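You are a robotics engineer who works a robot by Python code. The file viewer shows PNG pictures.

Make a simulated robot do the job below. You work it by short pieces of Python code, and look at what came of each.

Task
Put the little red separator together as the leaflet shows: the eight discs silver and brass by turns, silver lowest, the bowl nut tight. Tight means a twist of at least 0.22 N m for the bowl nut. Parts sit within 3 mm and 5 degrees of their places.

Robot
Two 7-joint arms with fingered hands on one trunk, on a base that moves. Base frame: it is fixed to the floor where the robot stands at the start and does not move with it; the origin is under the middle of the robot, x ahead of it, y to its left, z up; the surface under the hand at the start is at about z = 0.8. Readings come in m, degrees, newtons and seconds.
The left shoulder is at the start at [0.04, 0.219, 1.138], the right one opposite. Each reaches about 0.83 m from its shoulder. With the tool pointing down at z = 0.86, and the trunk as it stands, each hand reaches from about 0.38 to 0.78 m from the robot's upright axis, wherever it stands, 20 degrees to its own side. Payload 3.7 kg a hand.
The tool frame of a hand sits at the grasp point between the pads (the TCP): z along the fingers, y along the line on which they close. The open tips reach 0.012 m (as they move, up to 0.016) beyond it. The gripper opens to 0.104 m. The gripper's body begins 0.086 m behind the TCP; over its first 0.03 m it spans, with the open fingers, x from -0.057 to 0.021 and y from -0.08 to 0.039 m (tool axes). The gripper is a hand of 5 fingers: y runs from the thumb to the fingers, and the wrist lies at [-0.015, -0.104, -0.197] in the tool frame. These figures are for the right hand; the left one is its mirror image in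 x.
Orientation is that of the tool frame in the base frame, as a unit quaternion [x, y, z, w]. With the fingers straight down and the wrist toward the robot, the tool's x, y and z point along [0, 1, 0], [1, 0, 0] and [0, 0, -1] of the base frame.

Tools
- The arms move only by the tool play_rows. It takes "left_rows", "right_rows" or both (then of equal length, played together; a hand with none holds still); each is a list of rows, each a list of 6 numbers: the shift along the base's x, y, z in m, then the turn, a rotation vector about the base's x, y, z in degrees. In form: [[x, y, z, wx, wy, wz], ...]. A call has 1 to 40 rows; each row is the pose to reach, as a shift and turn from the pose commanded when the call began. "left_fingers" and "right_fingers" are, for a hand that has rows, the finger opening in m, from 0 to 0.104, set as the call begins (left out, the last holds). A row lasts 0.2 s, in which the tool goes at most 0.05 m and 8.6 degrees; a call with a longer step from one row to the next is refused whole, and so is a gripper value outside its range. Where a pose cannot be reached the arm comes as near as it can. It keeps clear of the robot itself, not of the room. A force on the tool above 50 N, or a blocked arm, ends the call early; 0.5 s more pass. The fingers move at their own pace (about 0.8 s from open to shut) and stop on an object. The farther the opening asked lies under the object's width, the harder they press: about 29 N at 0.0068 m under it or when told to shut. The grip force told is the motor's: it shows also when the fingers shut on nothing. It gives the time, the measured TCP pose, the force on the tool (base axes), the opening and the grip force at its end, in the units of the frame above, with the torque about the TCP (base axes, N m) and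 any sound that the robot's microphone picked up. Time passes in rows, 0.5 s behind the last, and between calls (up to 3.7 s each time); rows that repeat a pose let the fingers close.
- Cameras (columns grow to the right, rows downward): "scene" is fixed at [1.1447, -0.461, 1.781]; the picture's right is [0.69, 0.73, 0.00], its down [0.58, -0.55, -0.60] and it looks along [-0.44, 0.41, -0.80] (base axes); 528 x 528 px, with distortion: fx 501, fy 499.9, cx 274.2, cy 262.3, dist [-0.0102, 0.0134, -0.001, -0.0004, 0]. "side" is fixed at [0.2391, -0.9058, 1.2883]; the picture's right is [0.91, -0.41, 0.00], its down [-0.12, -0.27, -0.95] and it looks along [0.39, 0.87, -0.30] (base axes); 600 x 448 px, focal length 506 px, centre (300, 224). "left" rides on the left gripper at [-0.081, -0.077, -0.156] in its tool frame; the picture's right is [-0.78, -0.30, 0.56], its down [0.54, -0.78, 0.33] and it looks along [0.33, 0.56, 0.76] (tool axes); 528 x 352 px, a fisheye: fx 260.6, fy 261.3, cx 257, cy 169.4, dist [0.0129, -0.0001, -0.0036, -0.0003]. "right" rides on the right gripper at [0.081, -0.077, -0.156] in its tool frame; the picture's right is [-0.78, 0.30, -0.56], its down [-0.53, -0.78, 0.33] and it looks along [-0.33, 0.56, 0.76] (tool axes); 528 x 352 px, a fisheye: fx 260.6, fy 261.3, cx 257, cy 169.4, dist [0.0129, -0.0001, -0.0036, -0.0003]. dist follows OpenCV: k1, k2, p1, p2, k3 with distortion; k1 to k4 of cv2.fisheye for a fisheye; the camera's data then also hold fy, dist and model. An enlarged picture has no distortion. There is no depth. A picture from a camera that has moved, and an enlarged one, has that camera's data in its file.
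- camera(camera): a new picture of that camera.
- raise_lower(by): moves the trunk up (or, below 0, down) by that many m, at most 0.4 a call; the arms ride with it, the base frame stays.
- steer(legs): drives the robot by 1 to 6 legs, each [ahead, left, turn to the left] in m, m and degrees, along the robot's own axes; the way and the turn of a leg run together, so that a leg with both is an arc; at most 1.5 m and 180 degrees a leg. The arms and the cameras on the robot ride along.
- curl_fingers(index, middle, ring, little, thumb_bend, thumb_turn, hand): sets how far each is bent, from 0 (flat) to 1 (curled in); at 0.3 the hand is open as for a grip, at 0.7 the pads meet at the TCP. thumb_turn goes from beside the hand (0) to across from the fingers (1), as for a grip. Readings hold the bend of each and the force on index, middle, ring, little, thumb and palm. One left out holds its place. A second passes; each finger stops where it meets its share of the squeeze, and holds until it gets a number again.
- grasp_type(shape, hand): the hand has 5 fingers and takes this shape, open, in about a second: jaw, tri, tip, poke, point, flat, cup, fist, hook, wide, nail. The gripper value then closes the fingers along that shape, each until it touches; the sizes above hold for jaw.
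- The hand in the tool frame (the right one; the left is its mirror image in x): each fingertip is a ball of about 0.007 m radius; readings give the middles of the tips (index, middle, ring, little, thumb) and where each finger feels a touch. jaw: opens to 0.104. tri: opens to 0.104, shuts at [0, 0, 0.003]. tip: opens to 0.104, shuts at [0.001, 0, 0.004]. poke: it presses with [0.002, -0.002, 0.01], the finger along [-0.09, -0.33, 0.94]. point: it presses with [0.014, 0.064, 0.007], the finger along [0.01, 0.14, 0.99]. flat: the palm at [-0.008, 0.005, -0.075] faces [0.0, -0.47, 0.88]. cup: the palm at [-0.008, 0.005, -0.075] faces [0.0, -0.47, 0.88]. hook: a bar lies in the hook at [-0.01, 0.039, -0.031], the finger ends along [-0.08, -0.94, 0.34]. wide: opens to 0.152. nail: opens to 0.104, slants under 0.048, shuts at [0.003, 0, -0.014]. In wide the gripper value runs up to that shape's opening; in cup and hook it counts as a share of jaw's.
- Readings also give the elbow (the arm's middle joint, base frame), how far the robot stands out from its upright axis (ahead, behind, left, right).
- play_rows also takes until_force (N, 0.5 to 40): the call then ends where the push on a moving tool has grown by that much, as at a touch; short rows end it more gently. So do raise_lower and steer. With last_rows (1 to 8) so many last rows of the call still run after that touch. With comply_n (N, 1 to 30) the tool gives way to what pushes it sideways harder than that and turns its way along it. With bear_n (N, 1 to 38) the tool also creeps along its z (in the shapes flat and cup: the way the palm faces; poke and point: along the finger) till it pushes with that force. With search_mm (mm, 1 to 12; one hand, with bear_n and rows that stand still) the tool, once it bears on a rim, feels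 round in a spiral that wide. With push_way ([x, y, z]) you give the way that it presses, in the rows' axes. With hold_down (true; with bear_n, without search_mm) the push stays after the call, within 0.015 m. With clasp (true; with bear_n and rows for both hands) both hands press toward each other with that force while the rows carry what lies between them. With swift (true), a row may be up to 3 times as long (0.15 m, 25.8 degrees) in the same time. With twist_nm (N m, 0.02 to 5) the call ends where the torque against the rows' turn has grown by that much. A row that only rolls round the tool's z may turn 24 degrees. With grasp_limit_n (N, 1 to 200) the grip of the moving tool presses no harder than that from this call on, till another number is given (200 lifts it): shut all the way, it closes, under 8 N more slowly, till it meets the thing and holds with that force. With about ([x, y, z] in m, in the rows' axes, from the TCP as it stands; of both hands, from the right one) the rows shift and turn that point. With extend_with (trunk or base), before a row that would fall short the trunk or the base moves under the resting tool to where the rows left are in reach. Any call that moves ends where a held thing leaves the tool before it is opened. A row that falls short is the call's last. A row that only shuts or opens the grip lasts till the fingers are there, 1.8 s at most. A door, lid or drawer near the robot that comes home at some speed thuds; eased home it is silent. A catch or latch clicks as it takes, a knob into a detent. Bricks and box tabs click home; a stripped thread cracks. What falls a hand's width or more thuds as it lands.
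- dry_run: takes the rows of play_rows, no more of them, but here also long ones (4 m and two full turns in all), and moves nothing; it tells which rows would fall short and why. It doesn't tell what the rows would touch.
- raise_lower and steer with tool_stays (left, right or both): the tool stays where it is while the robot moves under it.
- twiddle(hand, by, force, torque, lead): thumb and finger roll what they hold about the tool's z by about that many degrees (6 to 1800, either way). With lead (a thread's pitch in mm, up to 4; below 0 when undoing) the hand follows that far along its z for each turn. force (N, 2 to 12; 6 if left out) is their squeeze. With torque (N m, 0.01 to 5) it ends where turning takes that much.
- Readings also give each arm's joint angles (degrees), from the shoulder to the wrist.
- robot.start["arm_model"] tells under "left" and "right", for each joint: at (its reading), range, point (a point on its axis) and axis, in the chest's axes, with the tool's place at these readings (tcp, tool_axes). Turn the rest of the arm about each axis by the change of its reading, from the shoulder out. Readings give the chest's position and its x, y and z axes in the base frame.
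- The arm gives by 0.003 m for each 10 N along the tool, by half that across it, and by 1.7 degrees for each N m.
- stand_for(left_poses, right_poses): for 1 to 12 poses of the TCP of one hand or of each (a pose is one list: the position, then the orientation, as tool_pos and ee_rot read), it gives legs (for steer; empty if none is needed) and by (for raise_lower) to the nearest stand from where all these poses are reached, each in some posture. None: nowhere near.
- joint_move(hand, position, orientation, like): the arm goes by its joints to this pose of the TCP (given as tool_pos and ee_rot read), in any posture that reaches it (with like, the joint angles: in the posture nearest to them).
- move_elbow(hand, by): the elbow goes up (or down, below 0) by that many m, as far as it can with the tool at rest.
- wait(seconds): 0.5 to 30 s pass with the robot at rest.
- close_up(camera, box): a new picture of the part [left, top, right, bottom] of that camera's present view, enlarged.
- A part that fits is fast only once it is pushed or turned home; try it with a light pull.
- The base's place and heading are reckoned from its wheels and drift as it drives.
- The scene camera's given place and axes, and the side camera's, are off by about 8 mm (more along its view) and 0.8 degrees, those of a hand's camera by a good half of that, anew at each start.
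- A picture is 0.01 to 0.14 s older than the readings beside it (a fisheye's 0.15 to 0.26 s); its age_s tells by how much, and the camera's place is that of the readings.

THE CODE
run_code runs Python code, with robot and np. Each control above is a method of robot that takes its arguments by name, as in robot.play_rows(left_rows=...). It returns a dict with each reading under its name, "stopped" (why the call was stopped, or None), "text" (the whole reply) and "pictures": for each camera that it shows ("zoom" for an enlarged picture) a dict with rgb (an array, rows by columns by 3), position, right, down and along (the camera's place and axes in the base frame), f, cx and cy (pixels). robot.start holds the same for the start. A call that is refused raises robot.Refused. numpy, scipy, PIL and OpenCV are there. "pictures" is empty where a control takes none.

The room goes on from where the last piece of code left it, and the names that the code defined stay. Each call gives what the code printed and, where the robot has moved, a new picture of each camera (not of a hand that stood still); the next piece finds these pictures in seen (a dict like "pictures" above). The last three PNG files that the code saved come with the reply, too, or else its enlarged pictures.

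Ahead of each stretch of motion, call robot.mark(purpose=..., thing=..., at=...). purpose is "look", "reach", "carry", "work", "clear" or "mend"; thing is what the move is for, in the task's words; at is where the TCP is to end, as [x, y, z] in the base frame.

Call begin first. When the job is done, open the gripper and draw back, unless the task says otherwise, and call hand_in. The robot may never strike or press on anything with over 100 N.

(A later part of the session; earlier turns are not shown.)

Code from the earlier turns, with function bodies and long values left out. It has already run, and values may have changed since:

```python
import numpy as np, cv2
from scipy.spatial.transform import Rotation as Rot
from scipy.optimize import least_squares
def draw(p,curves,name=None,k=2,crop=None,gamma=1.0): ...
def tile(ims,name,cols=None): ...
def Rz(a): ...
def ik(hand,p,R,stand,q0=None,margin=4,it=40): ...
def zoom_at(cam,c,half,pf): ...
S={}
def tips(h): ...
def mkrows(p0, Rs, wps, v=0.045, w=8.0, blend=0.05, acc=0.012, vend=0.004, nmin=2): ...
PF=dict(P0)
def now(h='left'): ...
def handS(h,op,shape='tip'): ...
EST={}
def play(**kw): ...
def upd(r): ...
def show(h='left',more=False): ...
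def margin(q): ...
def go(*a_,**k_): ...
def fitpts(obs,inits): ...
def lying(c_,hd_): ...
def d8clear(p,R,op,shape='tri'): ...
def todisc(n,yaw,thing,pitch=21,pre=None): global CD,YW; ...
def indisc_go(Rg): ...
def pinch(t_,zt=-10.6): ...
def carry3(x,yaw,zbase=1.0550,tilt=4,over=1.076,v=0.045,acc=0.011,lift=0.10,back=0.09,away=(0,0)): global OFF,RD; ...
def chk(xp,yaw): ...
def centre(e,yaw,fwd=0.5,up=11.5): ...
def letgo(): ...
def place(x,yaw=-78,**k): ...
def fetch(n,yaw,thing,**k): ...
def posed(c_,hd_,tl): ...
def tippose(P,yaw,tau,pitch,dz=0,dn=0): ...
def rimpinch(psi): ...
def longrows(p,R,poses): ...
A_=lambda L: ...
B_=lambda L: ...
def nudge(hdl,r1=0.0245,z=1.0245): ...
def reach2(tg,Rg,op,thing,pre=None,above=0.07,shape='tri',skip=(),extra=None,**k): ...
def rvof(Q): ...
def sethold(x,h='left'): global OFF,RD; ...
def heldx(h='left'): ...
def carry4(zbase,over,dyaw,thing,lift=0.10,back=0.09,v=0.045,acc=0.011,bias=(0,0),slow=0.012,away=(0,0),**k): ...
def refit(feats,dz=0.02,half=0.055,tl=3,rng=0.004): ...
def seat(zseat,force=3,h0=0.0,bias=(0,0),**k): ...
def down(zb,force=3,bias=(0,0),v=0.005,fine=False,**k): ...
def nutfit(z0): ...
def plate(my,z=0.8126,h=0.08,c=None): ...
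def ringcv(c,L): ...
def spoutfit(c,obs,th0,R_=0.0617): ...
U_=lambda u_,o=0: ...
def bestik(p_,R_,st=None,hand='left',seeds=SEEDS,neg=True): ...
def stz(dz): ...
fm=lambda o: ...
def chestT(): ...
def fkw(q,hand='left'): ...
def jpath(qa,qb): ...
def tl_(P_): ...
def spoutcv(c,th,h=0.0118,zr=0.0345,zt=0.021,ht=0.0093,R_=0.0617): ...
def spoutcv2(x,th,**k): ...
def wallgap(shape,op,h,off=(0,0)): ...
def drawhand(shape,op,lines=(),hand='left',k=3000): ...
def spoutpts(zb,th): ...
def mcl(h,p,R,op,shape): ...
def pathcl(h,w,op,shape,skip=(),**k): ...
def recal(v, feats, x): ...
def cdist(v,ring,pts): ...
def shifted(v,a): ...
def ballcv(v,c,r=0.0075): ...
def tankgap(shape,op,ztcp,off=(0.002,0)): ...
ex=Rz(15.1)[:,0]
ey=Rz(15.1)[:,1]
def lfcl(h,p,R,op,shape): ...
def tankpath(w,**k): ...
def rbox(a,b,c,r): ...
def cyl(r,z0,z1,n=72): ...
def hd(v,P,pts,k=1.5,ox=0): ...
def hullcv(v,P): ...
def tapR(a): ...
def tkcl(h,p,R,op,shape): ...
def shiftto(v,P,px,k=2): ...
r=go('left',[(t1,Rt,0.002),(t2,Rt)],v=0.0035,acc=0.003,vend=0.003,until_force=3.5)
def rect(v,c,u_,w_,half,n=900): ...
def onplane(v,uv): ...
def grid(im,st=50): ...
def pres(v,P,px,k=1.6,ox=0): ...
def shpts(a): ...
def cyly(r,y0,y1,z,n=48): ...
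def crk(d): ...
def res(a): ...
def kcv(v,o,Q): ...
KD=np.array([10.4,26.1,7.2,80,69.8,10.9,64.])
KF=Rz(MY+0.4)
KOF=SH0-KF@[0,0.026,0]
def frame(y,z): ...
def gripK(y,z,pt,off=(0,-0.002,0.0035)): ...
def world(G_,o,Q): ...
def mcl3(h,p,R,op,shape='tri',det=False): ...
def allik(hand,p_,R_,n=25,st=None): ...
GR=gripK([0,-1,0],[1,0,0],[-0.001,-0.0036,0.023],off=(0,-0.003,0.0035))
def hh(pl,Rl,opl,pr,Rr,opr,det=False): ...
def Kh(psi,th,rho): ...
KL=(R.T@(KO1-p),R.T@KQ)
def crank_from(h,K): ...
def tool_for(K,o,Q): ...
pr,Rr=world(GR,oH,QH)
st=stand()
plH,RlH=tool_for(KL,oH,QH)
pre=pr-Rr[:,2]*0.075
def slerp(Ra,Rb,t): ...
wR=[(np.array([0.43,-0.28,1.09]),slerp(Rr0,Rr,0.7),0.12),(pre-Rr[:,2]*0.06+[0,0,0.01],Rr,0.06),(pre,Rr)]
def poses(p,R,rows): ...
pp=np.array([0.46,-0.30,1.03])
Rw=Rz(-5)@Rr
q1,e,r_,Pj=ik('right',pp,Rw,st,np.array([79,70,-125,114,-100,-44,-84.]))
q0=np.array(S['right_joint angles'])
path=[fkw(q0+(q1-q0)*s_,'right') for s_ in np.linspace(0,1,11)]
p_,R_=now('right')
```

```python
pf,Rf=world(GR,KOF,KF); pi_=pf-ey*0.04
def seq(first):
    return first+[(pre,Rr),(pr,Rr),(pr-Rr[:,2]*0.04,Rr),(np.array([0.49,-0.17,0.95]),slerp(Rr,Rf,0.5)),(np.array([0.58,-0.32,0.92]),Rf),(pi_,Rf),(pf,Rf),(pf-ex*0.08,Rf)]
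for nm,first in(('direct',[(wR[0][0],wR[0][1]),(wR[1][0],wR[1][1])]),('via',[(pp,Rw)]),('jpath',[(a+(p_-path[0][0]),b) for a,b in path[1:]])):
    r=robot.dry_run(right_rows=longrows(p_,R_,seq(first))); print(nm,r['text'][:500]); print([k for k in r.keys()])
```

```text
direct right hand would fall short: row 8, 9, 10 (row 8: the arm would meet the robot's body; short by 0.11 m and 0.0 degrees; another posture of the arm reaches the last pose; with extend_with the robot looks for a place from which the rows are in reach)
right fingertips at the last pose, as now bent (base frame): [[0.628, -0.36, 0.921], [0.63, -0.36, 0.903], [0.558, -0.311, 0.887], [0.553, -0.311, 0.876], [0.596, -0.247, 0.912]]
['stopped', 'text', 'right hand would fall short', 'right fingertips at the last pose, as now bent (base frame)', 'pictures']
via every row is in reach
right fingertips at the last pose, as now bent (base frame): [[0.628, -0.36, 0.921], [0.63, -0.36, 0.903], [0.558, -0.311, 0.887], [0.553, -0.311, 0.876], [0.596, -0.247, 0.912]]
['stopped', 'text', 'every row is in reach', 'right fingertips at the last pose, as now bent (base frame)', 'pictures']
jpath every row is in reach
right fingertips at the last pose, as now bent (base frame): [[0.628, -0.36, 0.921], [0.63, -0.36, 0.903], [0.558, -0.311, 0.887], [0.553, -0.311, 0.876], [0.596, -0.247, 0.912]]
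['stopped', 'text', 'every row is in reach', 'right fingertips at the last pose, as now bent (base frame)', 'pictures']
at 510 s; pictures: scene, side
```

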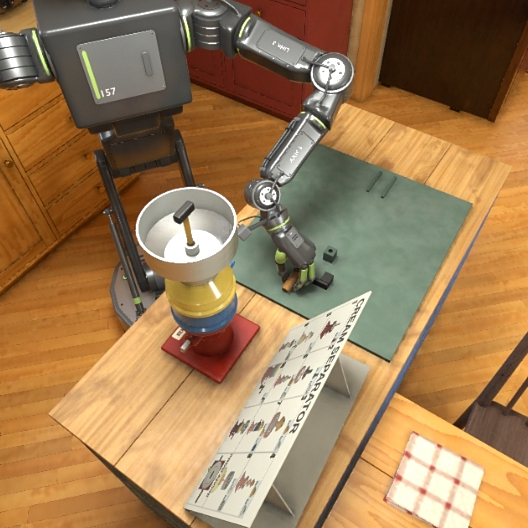

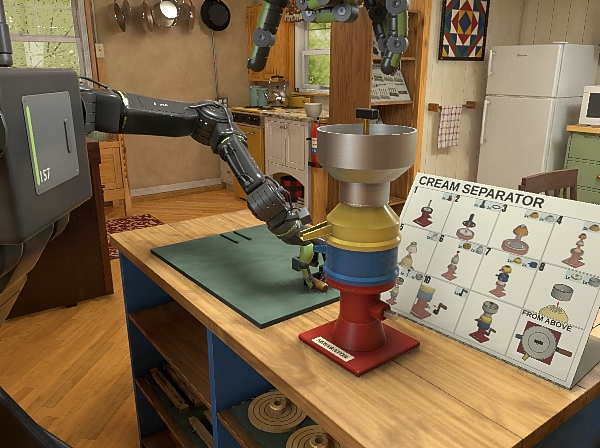

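```python
wps=[(a+(p_-path[0][0])*(1-i/10),b,0.03) for i,(a,b) in enumerate(path) if i>0]; wps[-1]=(pp,Rw)
robot.mark(purpose='reach',thing='crank',at=pr.tolist())
go('right',wps,fingers=0.028,check=True,acc=0.012,vend=0.01)
print(S['right_joint angles'],S['right_elbow'],S['chest position']); now('left'); show('left')
p_,R_=now('right')
print(robot.dry_run(right_rows=longrows(p_,R_,seq([])))['text'][:400])
```

```text
go n=19 err [-0.6  0.9  1. ] [-0.   0.2  0.1] | t 514.8 stop None right pos [ 0.4594 -0.2991  1.031 ] F [0.2, -0.4, -0.4] Fmean None M [0.02, 0.02, -0.02] w 0.029 g 0.2 ff [0.0, 0.1, 0.1, 0.0, 0.1, 0.0] q [-10, 42, -7, 117, -57, 16, -154] 
[-10.0, 41.5, -6.9, 117.3, -56.6, 15.6, -154.2] [-0.0326, -0.3814, 0.9721] [0.1094, 0.0204, 1.207]
t 514.8 stop None left pos [0.6878 0.0273 0.8278] F [-1.3, -0.7, 1.2] Fmean None M [-0.01, 0.03, 0.02] w 0.0157 g 17.8 ff [8.1, 7.4, 0.0, 0.0, 16.3, 0.1] q [80, 41, -113, 98, 36, -67, 120] touch [[-0.008, 0.0084, 0.0054], [0.0089, 0.0097, 0.0032], None, None, [-0.0004, -0.0114, 0.0041]]
right hand would fall short: row 2 (row 2: the arm would meet the other arm; short by 0.003 m and 0.0 degrees; another posture of the arm reaches the last pose; with extend_with the robot looks for a place from which the rows are in reach)
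right fingertips at the last pose, as now bent (base frame): [[0.62, -0.325, 0.919], [0.62, -0.325, 0.903], [0.556, -0.313, 0.886], [0.549, -0.314, 0.874], [0.6
at 515 s; pictures: scene, right, side
```

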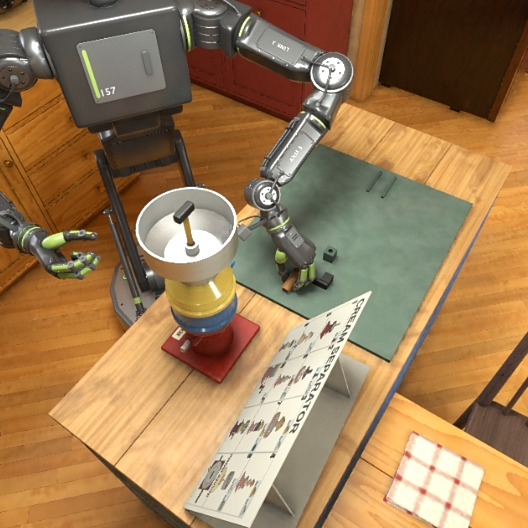

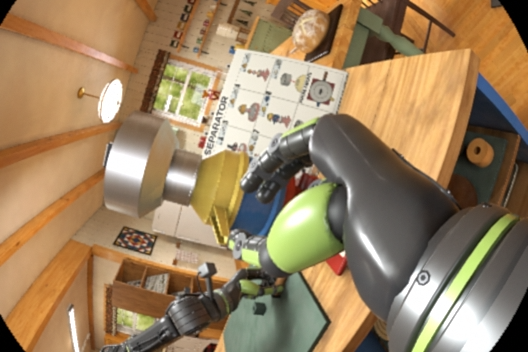

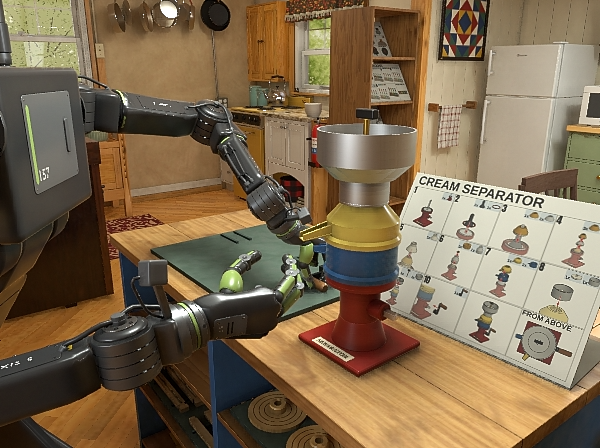

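```python
pl0,Rl0=now('left'); pr0,Rr0=now('right')
wL=[(pl0+[0,0.004,0.05],Rl0,0.03),(np.array([0.60,0.07,0.98]),slerp(Rl0,RlH,0.45),0.07),(plH,RlH)]
Lp=[(w_[0],w_[1]) for w_ in wL]+[(plH,RlH)]*2
Rp=[(pr0,Rr0),(pre-Rr[:,2]*0.06,Rr),(pre,Rr),(pr-Rr[:,2]*0.03,Rr),(pr,Rr)]
print(robot.dry_run(left_rows=longrows(pl0,Rl0,Lp),right_rows=longrows(pr0,Rr0,Rp))['text'][:700])
Lp2=Lp+[(plH-RlH[:,2]*0.06,RlH)]+[(plH-RlH[:,2]*0.12+[0,0.05,0.03],RlH)]*5
Rp2=Rp+[(pr,Rr)]+seq([])[2:7]
print(robot.dry_run(left_rows=longrows(pl0,Rl0,Lp2),right_rows=longrows(pr0,Rr0,Rp2))['text'][:700])
```

```text
every row is in reach
left fingertips at the last pose, as now bent (base frame): [[0.573, -0.021, 1.052], [0.557, -0.014, 1.055], [0.569, 0.047, 1.094], [0.559, 0.055, 1.098], [0.567, -0.027, 1.083]]
right fingertips at the last pose, as now bent (base frame): [[0.556, -0.002, 1.034], [0.555, 0.003, 1.019], [0.5, -0.027, 0.993], [0.495, -0.028, 0.98], [0.518, 0.02, 1.034]]
every row is in reach
left fingertips at the last pose, as now bent (base frame): [[0.618, 0.135, 1.116], [0.602, 0.142, 1.119], [0.613, 0.203, 1.158], [0.604, 0.211, 1.162], [0.612, 0.129, 1.147]]
right fingertips at the last pose, as now bent (base frame): [[0.697, -0.304, 0.919], [0.697, -0.304, 0.903], [0.633, -0.292, 0.886], [0.626, -0.293, 0.874], [0.685, -0.262, 0.911]]
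at 515 s; pictures: scene, side
```

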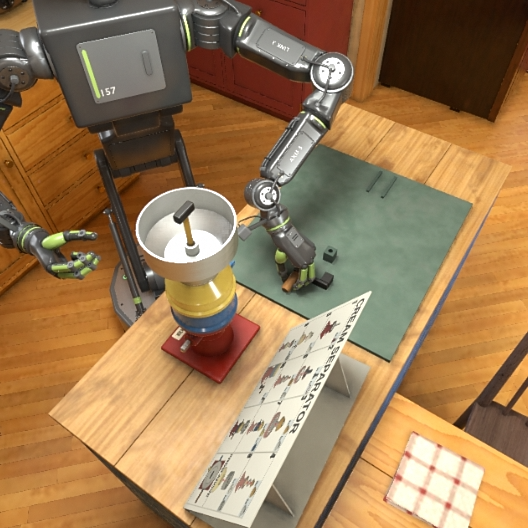

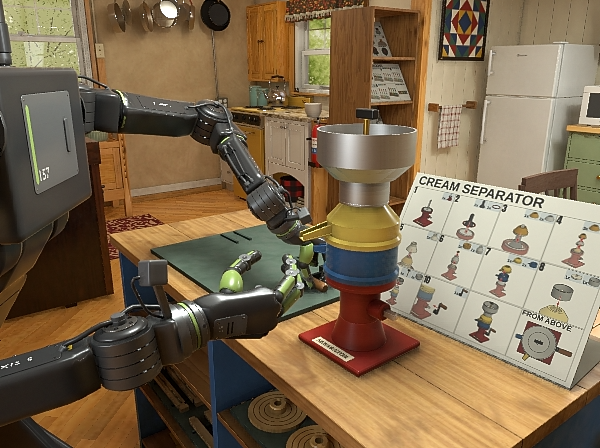

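```python
wR=[(pre-Rr[:,2]*0.065+[0,0,0.01],Rr,0.07),(pre,Rr)]
rowsL=mkrows(pl0,Rl0,wL,acc=0.008,v=0.03,w=6.5,vend=0.002)
rowsR=mkrows(pr0,Rr0,wR,acc=0.004,v=0.017,vend=0.002); print(len(rowsL),len(rowsR))
rowsL=[list(map(float,r_)) for r_ in rowsL]; rowsR=[list(map(float,r_)) for r_ in rowsR]
n=max(len(rowsL),len(rowsR)); rowsL=rowsL+[rowsL[-1]]*(n-len(rowsL)); rowsR=[[0.]*6]*(n-len(rowsR))+rowsR
KP=np.concatenate([x_[::5] if len(x_)>20 else x_ for x_ in crk(KD)])
chk=[]
for (a,A),(b,B) in zip(poses(pl0,Rl0,rowsL),poses(pr0,Rr0,rowsR)):
    P=KP@(A@KL[1]).T+a+A@KL[0]
    chk.append((hh(a,A,0.018,b,B,0.028),min(mcl3('left',a,A,0.018)[0][:2]),min(mcl3('right',b,B,0.028)[0][:2]),round((P[:,2].min()-0.8127)*1e3)))
print(chk); assert min(min(c[:3]) for c in chk)>25
r=robot.dry_run(left_rows=rowsL,right_rows=rowsR); assert r['text'].startswith('every'),r['text']
ONMAT=[]
robot.mark(purpose='carry',thing='crank',at=plH.tolist())
r=play(left_rows=rowsL,right_rows=rowsR); now('left'); now('right'); show('left'); show('right'); print(S['left_fingertips'])
o,Q=crank_from('left',KL)
vH=[zoom_at(k,o+Q@[0,-0.015,0.035],0.065,PF[k]) for k in('side','scene','right','left')]
tile([draw(v,kcv(v,o,Q),k=1.5,gamma=0.6) for v in vH[:2]],'a.png'); tile([draw(v,kcv(v,o,Q),k=1.5,gamma=0.6) for v in vH[2:]],'b.png')
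```

```text
20 20
[(268, 34.0, 123.0, 6), (263, 44.0, 118.0, 19), (257, 62.0, 110.0, 38), (256, 82.0, 99.0, 55), (260, 91.0, 88.0, 63), (266, 93.0, 79.0, 71), (274, 102.0, 73.0, 80), (274, 115.0, 68.0, 89), (254, 127.0, 67.0, 98), (232, 137.0, 68.0, 108), (210, 138.0, 69.0, 117), (186, 135.0, 69.0, 126), (162, 132.0, 70.0, 134), (140, 127.0, 72.0, 144), (119, 123.0, 72.0, 155), (102, 121.0, 73.0, 165), (85, 120.0, 74.0, 173), (74, 121.0, 74.0, 179), (68, 121.0, 74.0, 183), (66, 122.0, 74.0, 184)]
t 519.8 stop None left pos [ 0.5678 -0.018   1.0687] F [0.7, 0.2, -2.4] Fmean None M [0.0, -0.04, -0.03] w 0.0151 g 18.1 ff [8.4, 7.4, 0.1, 0.1, 14.0, 0.0] q [92, 58, -89, 103, 123, -72, 134] touch [[-0.0091, 0.0092, 0.0043], [0.0085, 0.01, 0.0041], None, None, [0.0001, -0.0108, 0.0034]]
t 519.8 stop None right pos [ 0.4959 -0.055   1.0105] F [0.3, -0.3, 0.5] Fmean None M [0.0, -0.01, 0.0] w 0.029 g 0.0 ff [0.1, 0.0, 0.0, 0.0, 0.1, 0.0] q [25, 33, -72, 120, -59, -32, -161] 
[[-0.0093, 0.0131, 0.0042], [0.0094, 0.0139, 0.0033], [0.0246, -0.0041, -0.066], [0.0373, -0.0052, -0.0712], [-0.0001, -0.0159, 0.003]]
at 520 s; pictures: scene, right, left, side, a.png, b.png
```

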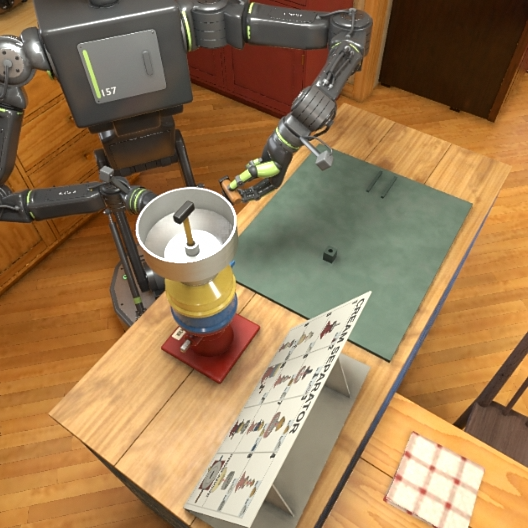

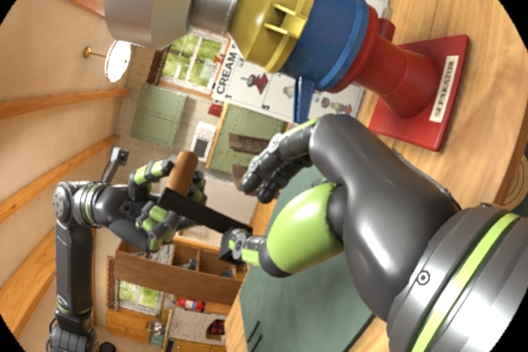

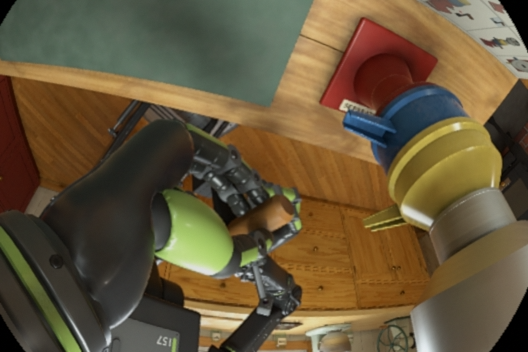

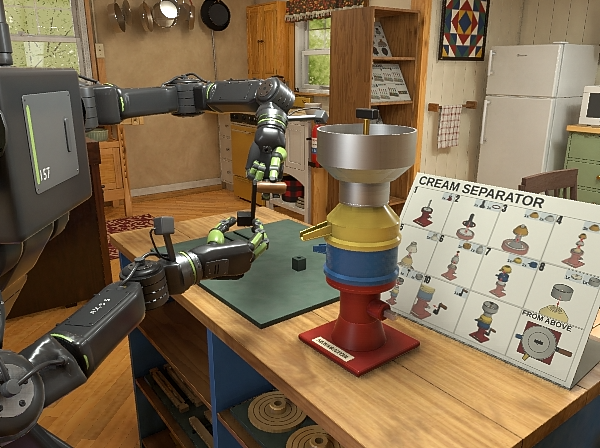

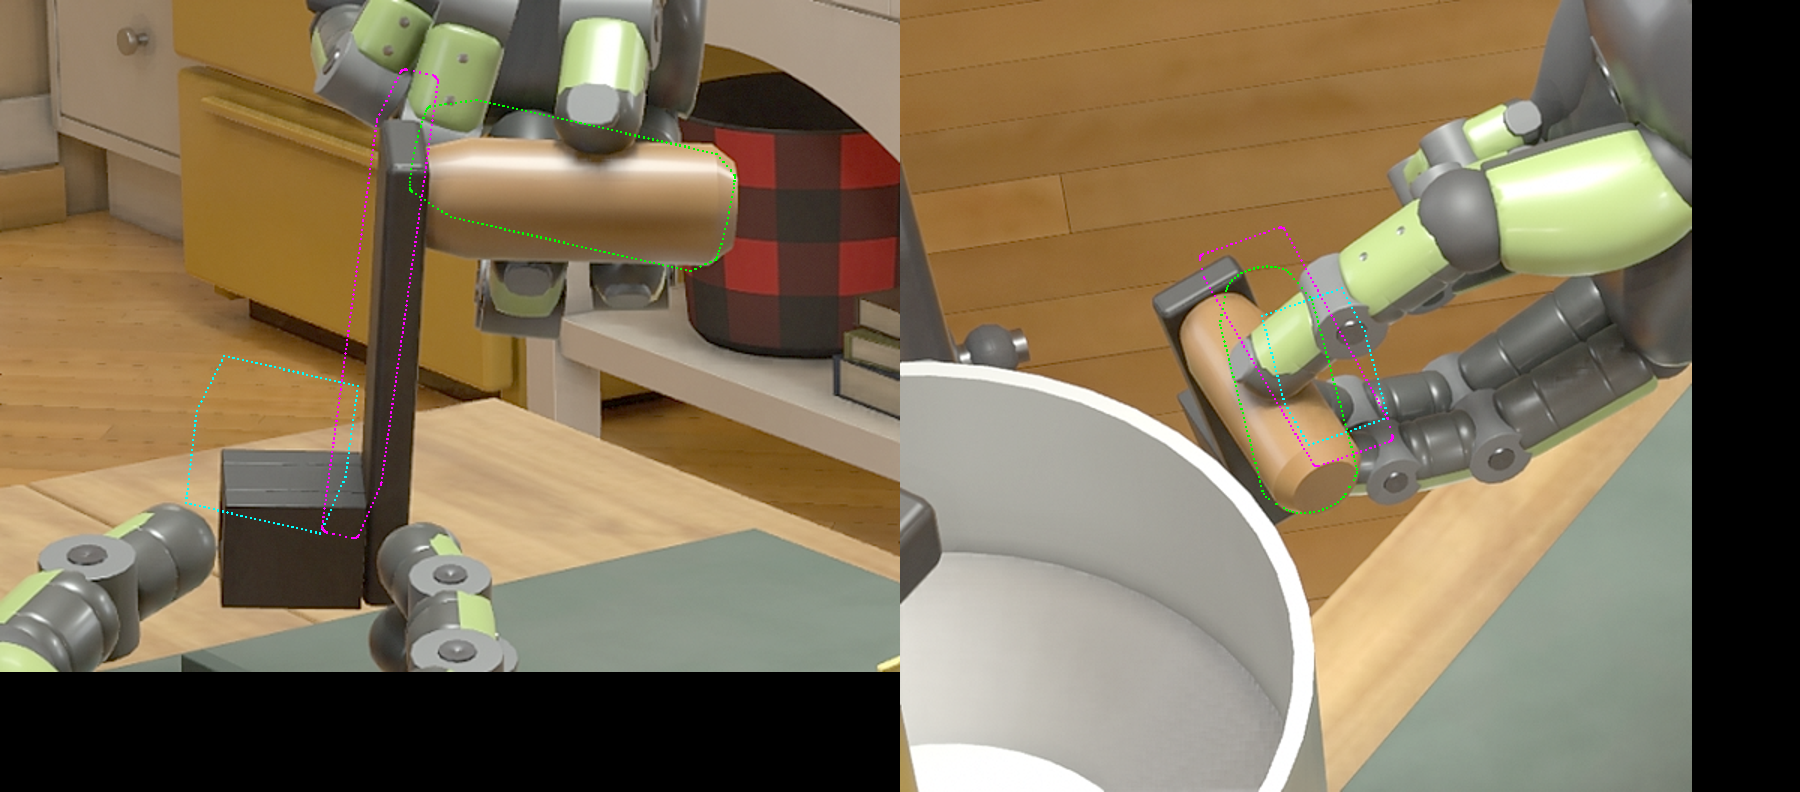

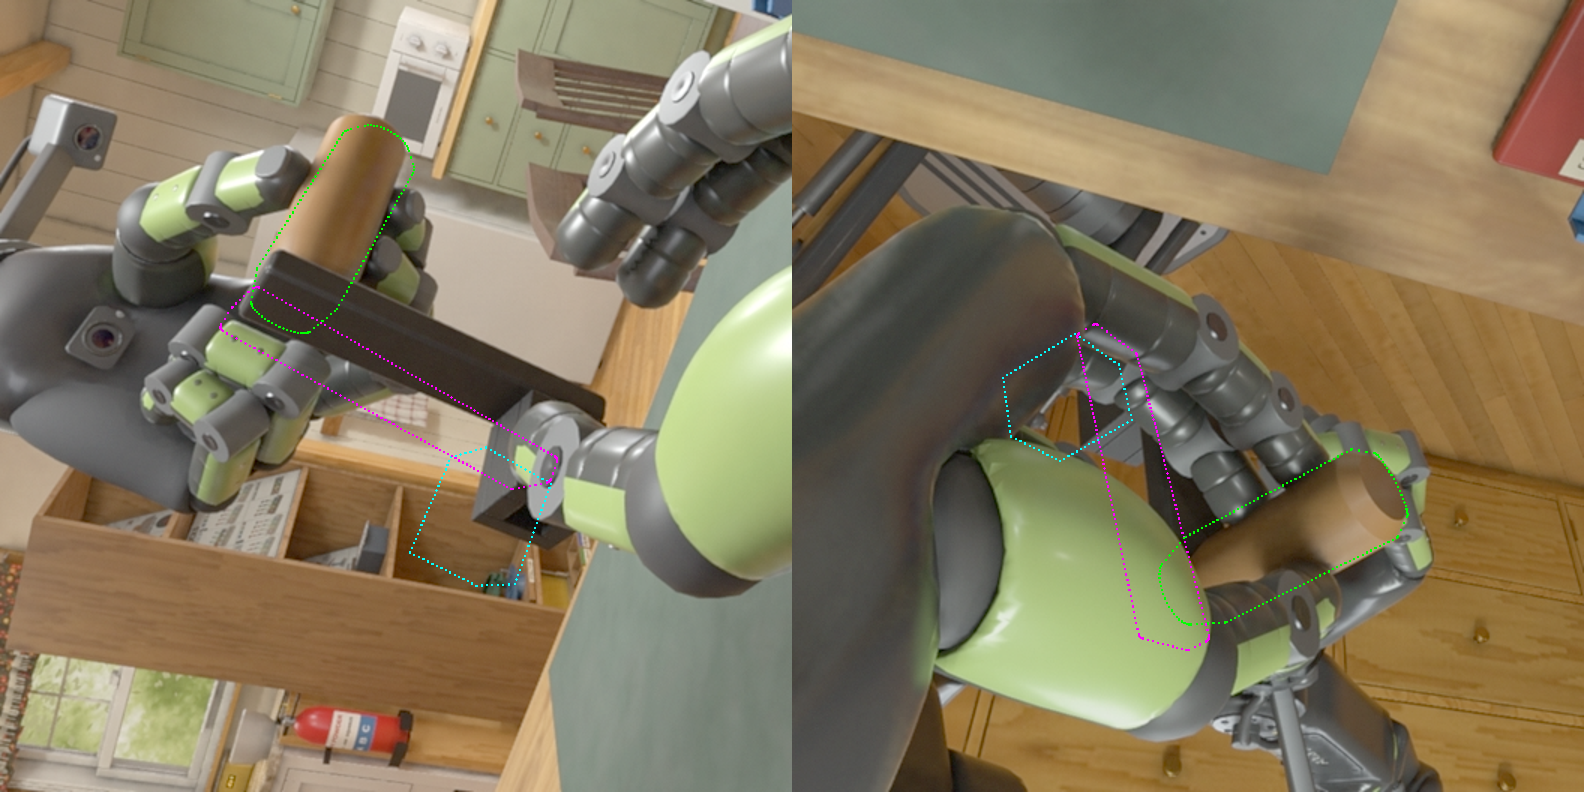

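```python
def kfit(o0,Q0,pts,sils,k=1.5,verbose=True):
    hub0,arm0,hdl0=crk(KD); M=dict(hub=hub0,arm=arm0,hdl=hdl0)
    def res(a):
        o=o0+a[:3]*1e-3; Q=Rot.from_rotvec(np.radians(a[3:])).as_matrix()@Q0
        r=[pres(v,np.array(P)*1e-3@Q.T+o,px,k,ox) for v,ox,P,px in pts]+[hd(v,M[n_]@Q.T+o,px,k,ox) for v,ox,n_,px in sils]
        return np.concatenate(r)
    s=least_squares(res,np.zeros(6)+0.1,diff_step=1e-3,x_scale=1,jac='3-point')
    if verbose: print(s.x.round(2),s.fun.round(1))
    return o0+s.x[:3]*1e-3,Rot.from_rotvec(np.radians(s.x[3:])).as_matrix()@Q0
h_=10.4; L_=26.1
o2,Q2=kfit(o,Q,[(vH[0],0,[(-h_,L_,-h_),(-h_,0,-h_),(-h_,L_,h_),(-h_,0,h_),(h_,L_,h_),(h_,0,h_)],[(221,606),(360,608),(223,507),(364,508),(222,450),(365,452)]),
 (vH[1],900,[(0,-64,69.8),(-h_,L_,h_)],[(1320,484),(1177,395)])],
 [(vH[0],0,'hdl',[(500,138),(690,141),(500,258),(690,265),(738,200)]),(vH[0],0,'arm',[(378,200),(366,440),(422,280),(410,500),(400,122)]),
  (vH[1],900,'hdl',[(1200,370),(1260,475),(1345,435)]),(vH[1],900,'arm',[(1190,275),(1165,335),(1237,264)])])
print(o2.round(4),Q2.round(3)); print('rot in K',np.degrees(Rot.from_matrix(Q.T@Q2).as_rotvec()).round(1))
tile([draw(v,kcv(v,o2,Q2),k=1.5,gamma=0.6) for v in vH[:2]],'a.png')
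Tr=tips('right')[[0,1,4]]
tile([draw(v,kcv(v,o2,Q2)+[ballcv(v,c_,0.007) for c_ in Tr],k=1.5,gamma=0.6) for v in (vH[2],vH[0])],'b.png')
```

```text
[ -1.78 -19.22  -8.73  -5.42  -6.39  14.15] [-0.3 -0.8  1.3 -0.4  0.9 -0.5  2.2  0.9 -0.   1.7 -1.7  2.5  2.1  3.
  2.4 -0.1 -1.6  0.5  1.   2.  -0.5 -0.9 -1.6  1.6  2.2 -1.7 -5.6 -1.7
 -0.8 -0.   2.2 -0.2]
[5.2830e-01 2.0000e-04 1.0016e+00] [[ 0.26  -0.965  0.005]
 [ 0.94   0.253 -0.228]
 [ 0.219  0.064  0.974]]
rot in K [-4.3  4.5 15.2]
at 520 s; pictures: a.png, b.png
```

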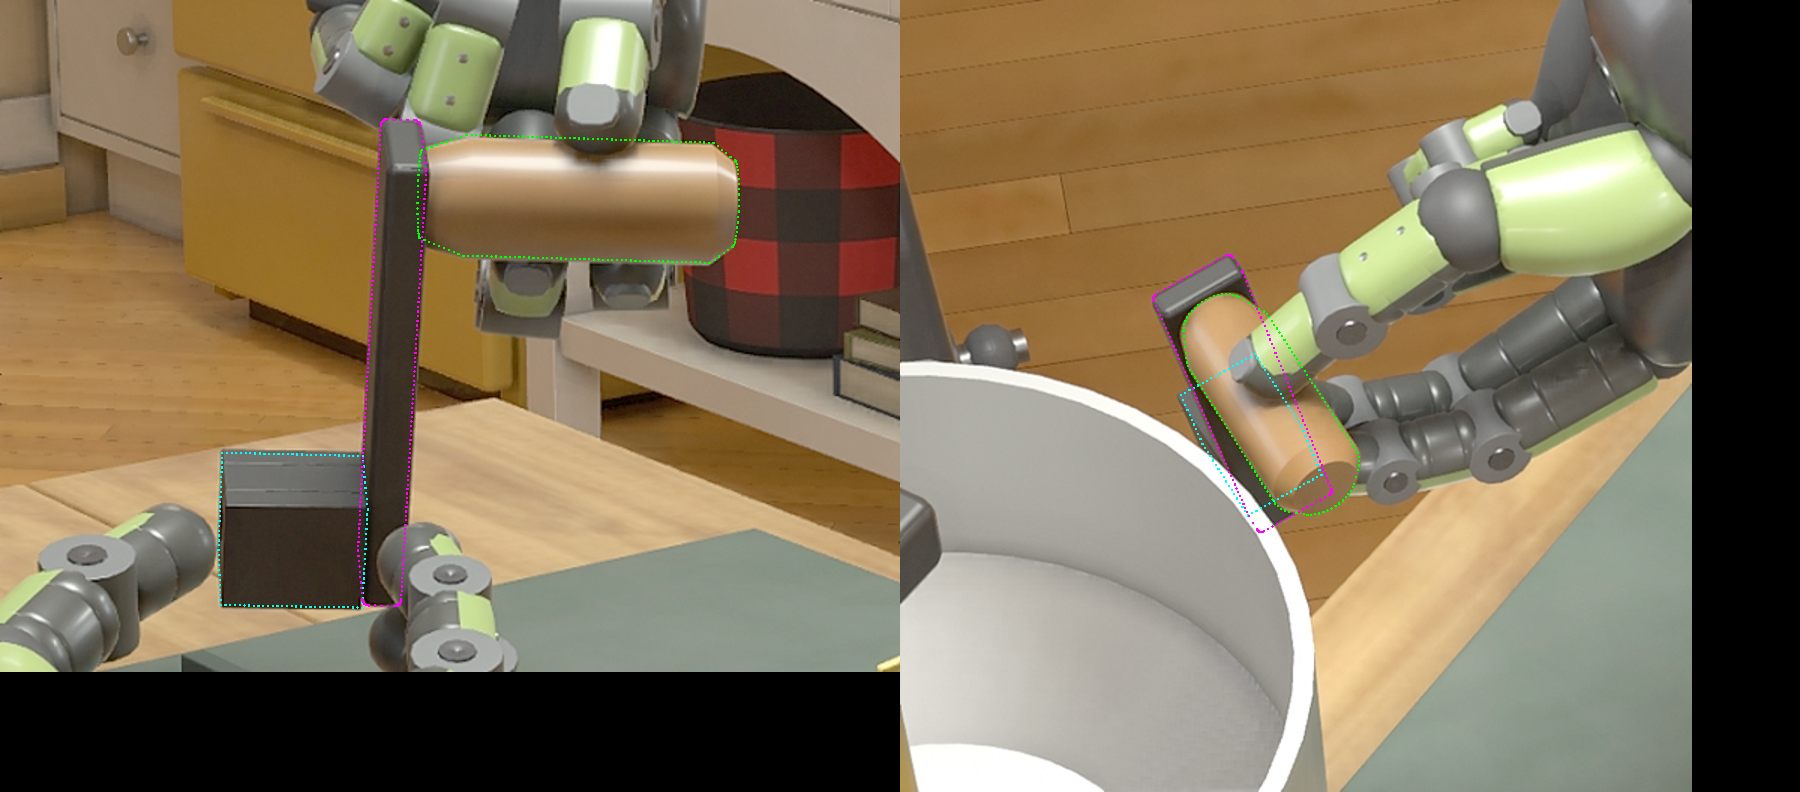

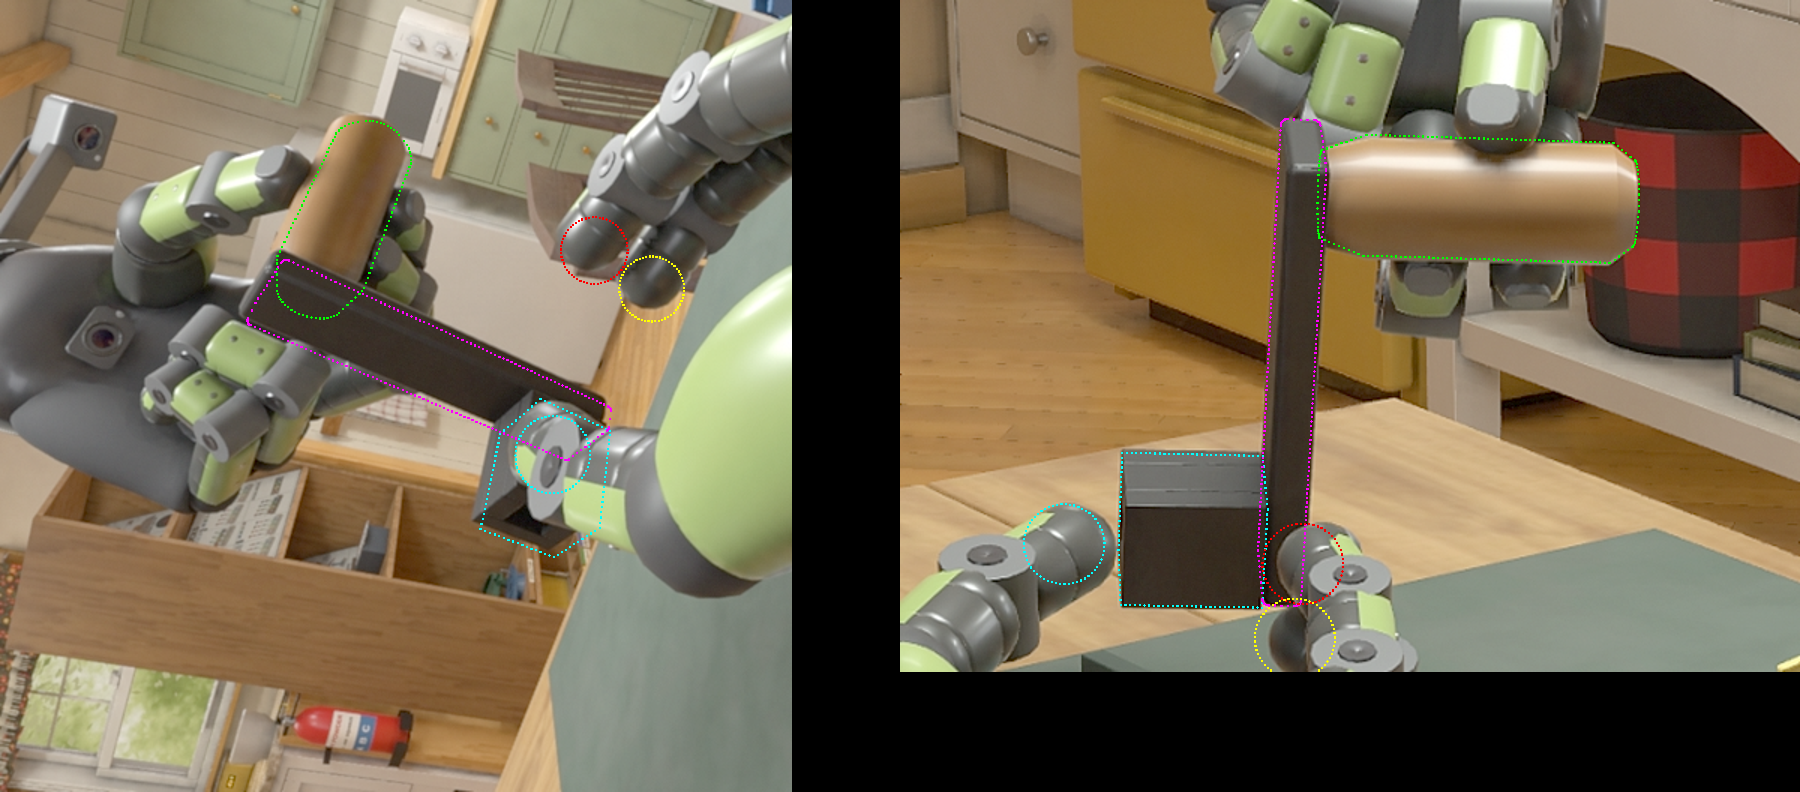

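```python
pl,Rl=now('left'); KL=(Rl.T@(o2-pl),Rl.T@Q2)
GR=gripK([0,-1,0],[1,0,0],[0.0,-0.0036,0.0235],off=(0,-0.0025,0.0035))
DR=np.array([0.91,-0.41,0])*0.0014     # where the cameras see the right hand, less its reading
pr,Rr=world(GR,o2,Q2); pr=pr-DR
pr0,Rr0=now('right')
w=[(pr-Rr[:,2]*0.035,Rr,0.015),(pr,Rr)]
rows=mkrows(pr0,Rr0,w,v=0.014,acc=0.005,vend=0.002)
def kdist(P,o,Q):
    L=(P-o)@Q*1e3
    def box(c,h): return np.linalg.norm(np.maximum(np.abs(L-c)-h,0),axis=1)
    dh=np.hypot(np.maximum(np.hypot(L[:,0],L[:,2]-69.8)-11,0),np.maximum(np.abs(L[:,1]+35.6)-28.4,0))
    return np.minimum(np.minimum(box([0,13,0],[10.4,13,10.4]),box([0,-3.6,34.8],[10.4,3.6,45.2])),dh)*1e-3
for a,A in poses(pr0,Rr0,rows):
    o_=handS('right',0.028,'tri'); print(hh(pl,Rl,0.016,a+DR,A,0.028),round((kdist(o_[:,:3]@A.T+a+DR,o2,Q2)-o_[:,3]).min()*1e3),end=' | ')
print(hh(pl,Rl,0.034,pr+DR,Rr,0.004,True))
print(robot.dry_run(right_rows=[list(map(float,r_)) for r_ in rows])['text'][:300])
```

```text
62 33 | 55 29 | 44 23 | 33 15 | 24 6 | 19 4 | 16 4 | 15 4 | (10, array([11., 24.,  2.,  8.]), array([-0.,  9.,  2.,  8.]))
every row is in reach
right fingertips at the last pose, as now bent (base frame): [[0.554, -0.012, 1.03], [0.554, -0.009, 1.014], [0.512, -0.053, 0.987], [0.509, -0.057, 0.974], [0.513, -0.001, 1.025]]
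at 520 s; pictures: scene, side
```

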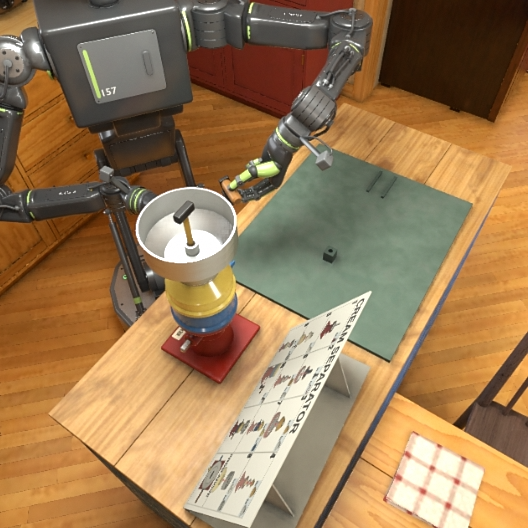

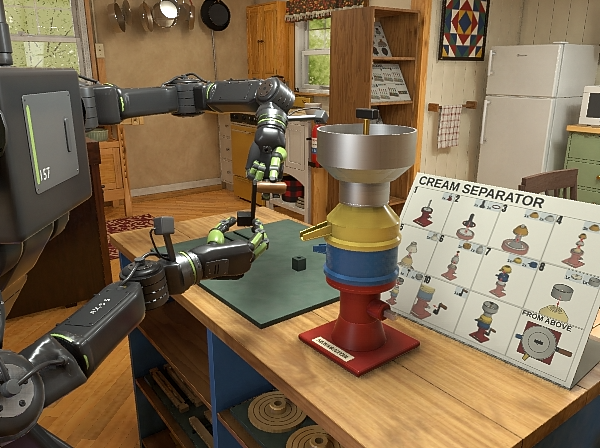

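```python
GR=gripK([0,-1,0],[1,0,0],[0.0,-0.0036,0.0245],off=(0,-0.0025,0.0035)); pr,Rr=world(GR,o2,Q2); pr=pr-DR
robot.mark(purpose='reach',thing='crank',at=pr.tolist())
go('right',[(pr-Rr[:,2]*0.035,Rr,0.015),(pr,Rr)],v=0.014,acc=0.005,vend=0.002,tail=1)
now('left'); show('left'); print(S['right_fingertips'])
o,Q=crank_from('left',KL)
vH=[zoom_at(k,o+Q@[0,-0.015,0.035],0.065,PF[k]) for k in('side','scene','right')]
Tr=tips('right')[[0,1,4]]+DR
tile([draw(v,kcv(v,o,Q)+[ballcv(v,c_,0.007) for c_ in Tr],k=1.1,gamma=0.6) for v in vH],'a.png')
print(((Tr-o)@Q*1e3).round(1))
```

```text
go n=9 err [0.  1.3 0.9] [-0.1 -0.   0.1] | t 522.0 stop None right pos [ 0.5321 -0.0083  1.0252] F [-0.5, -0.5, -1.2] Fmean None M [0.0, 0.03, 0.0] w 0.0293 g 0.0 ff [0.0, 0.0, 0.1, 0.0, 0.0, 0.1] q [34, 27, -71, 108, -69, -12, -150] touch [[0.0132, 0.021, 0.0117], None, None, None, None]
t 522.0 stop None left pos [ 0.5681 -0.0178  1.069 ] F [0.6, 0.7, -1.1] Fmean None M [0.03, -0.06, 0.0] w 0.0151 g 18.7 ff [9.4, 6.9, 0.0, 0.0, 14.6, 0.0] q [92, 58, -89, 103, 123, -72, 134] touch [[-0.0087, 0.0088, 0.005], [0.0082, 0.0086, 0.0042], None, None, [-0.0009, -0.0111, 0.0039]]
[[0.0086, 0.0189, 0.0034], [-0.008, 0.0206, 0.0037], [-0.0248, -0.0069, -0.0545], [-0.0375, -0.0083, -0.0621], [0.0008, -0.022, 0.0035]]
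[[  0.9 -24.5  33.4]
 [  1.2 -26.2  16.8]
 [  0.9  16.4  25.6]]
at 522 s; pictures: scene, right, side, a.png
```

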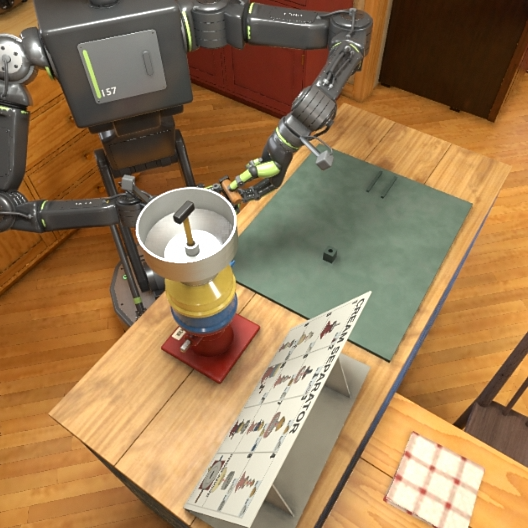

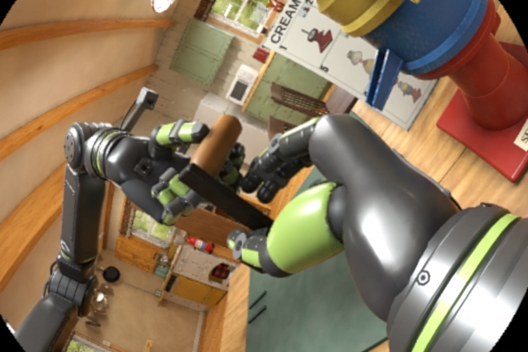

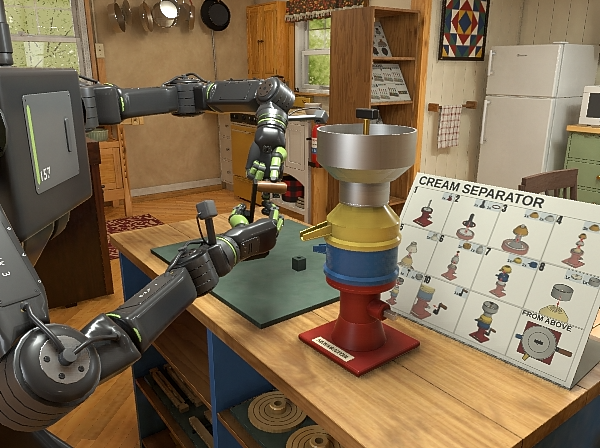

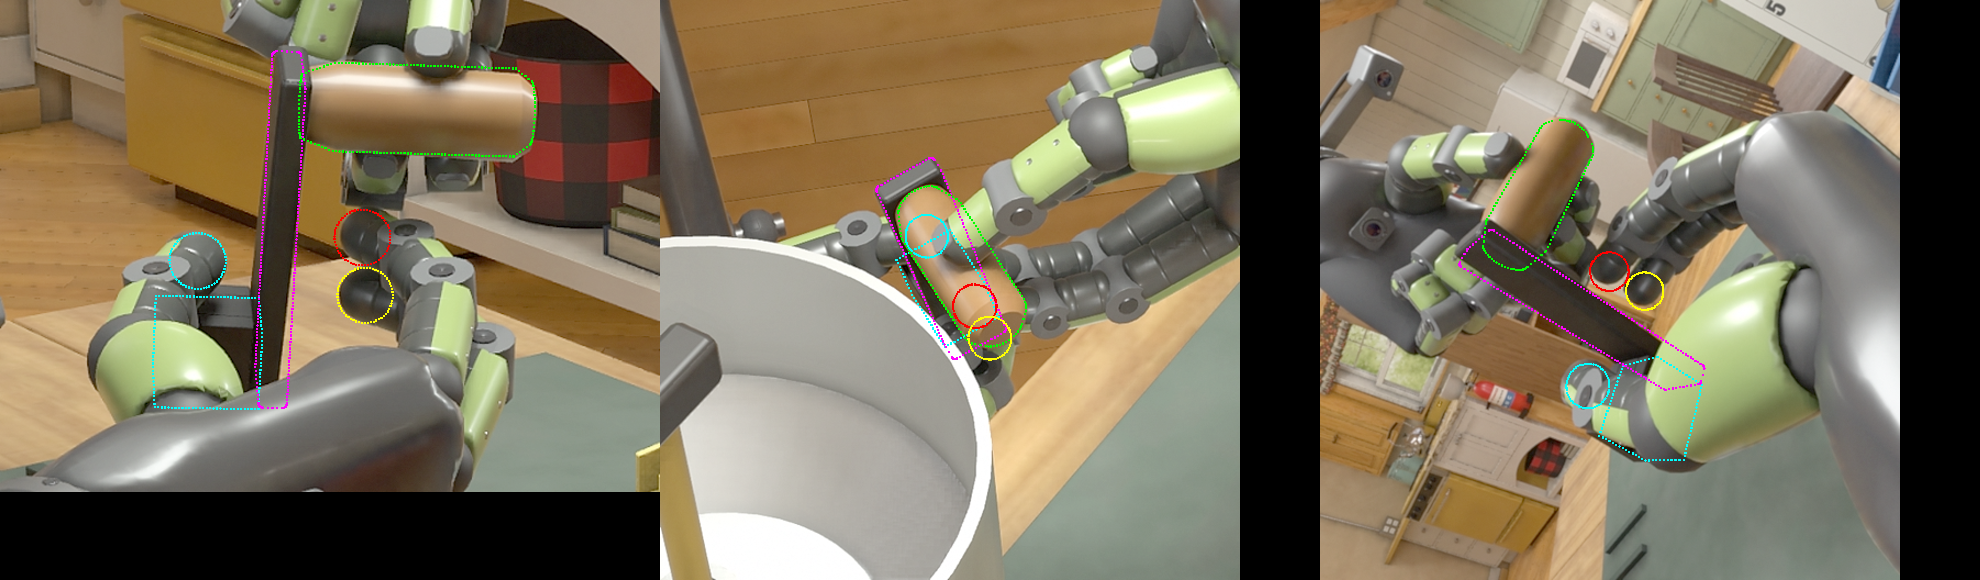

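```python
vZ=[zoom_at(k,o+Q@[0,-0.008,0.03],0.04,PF[k]) for k in('side','right')]
tile([draw(v,kcv(v,o,Q),k=1.7,gamma=0.55) for v in vZ],'a.png')
```

```text
at 522 s; pictures: none, as the robot has not moved
```

```python
draw(vZ[0],kcv(vZ[0],o,Q),k=2,gamma=0.55).save('a.png'); draw(vZ[1],kcv(vZ[1],o,Q),k=2,gamma=0.55).save('b.png')
```

```text
at 522 s; pictures: a.png, b.png
```

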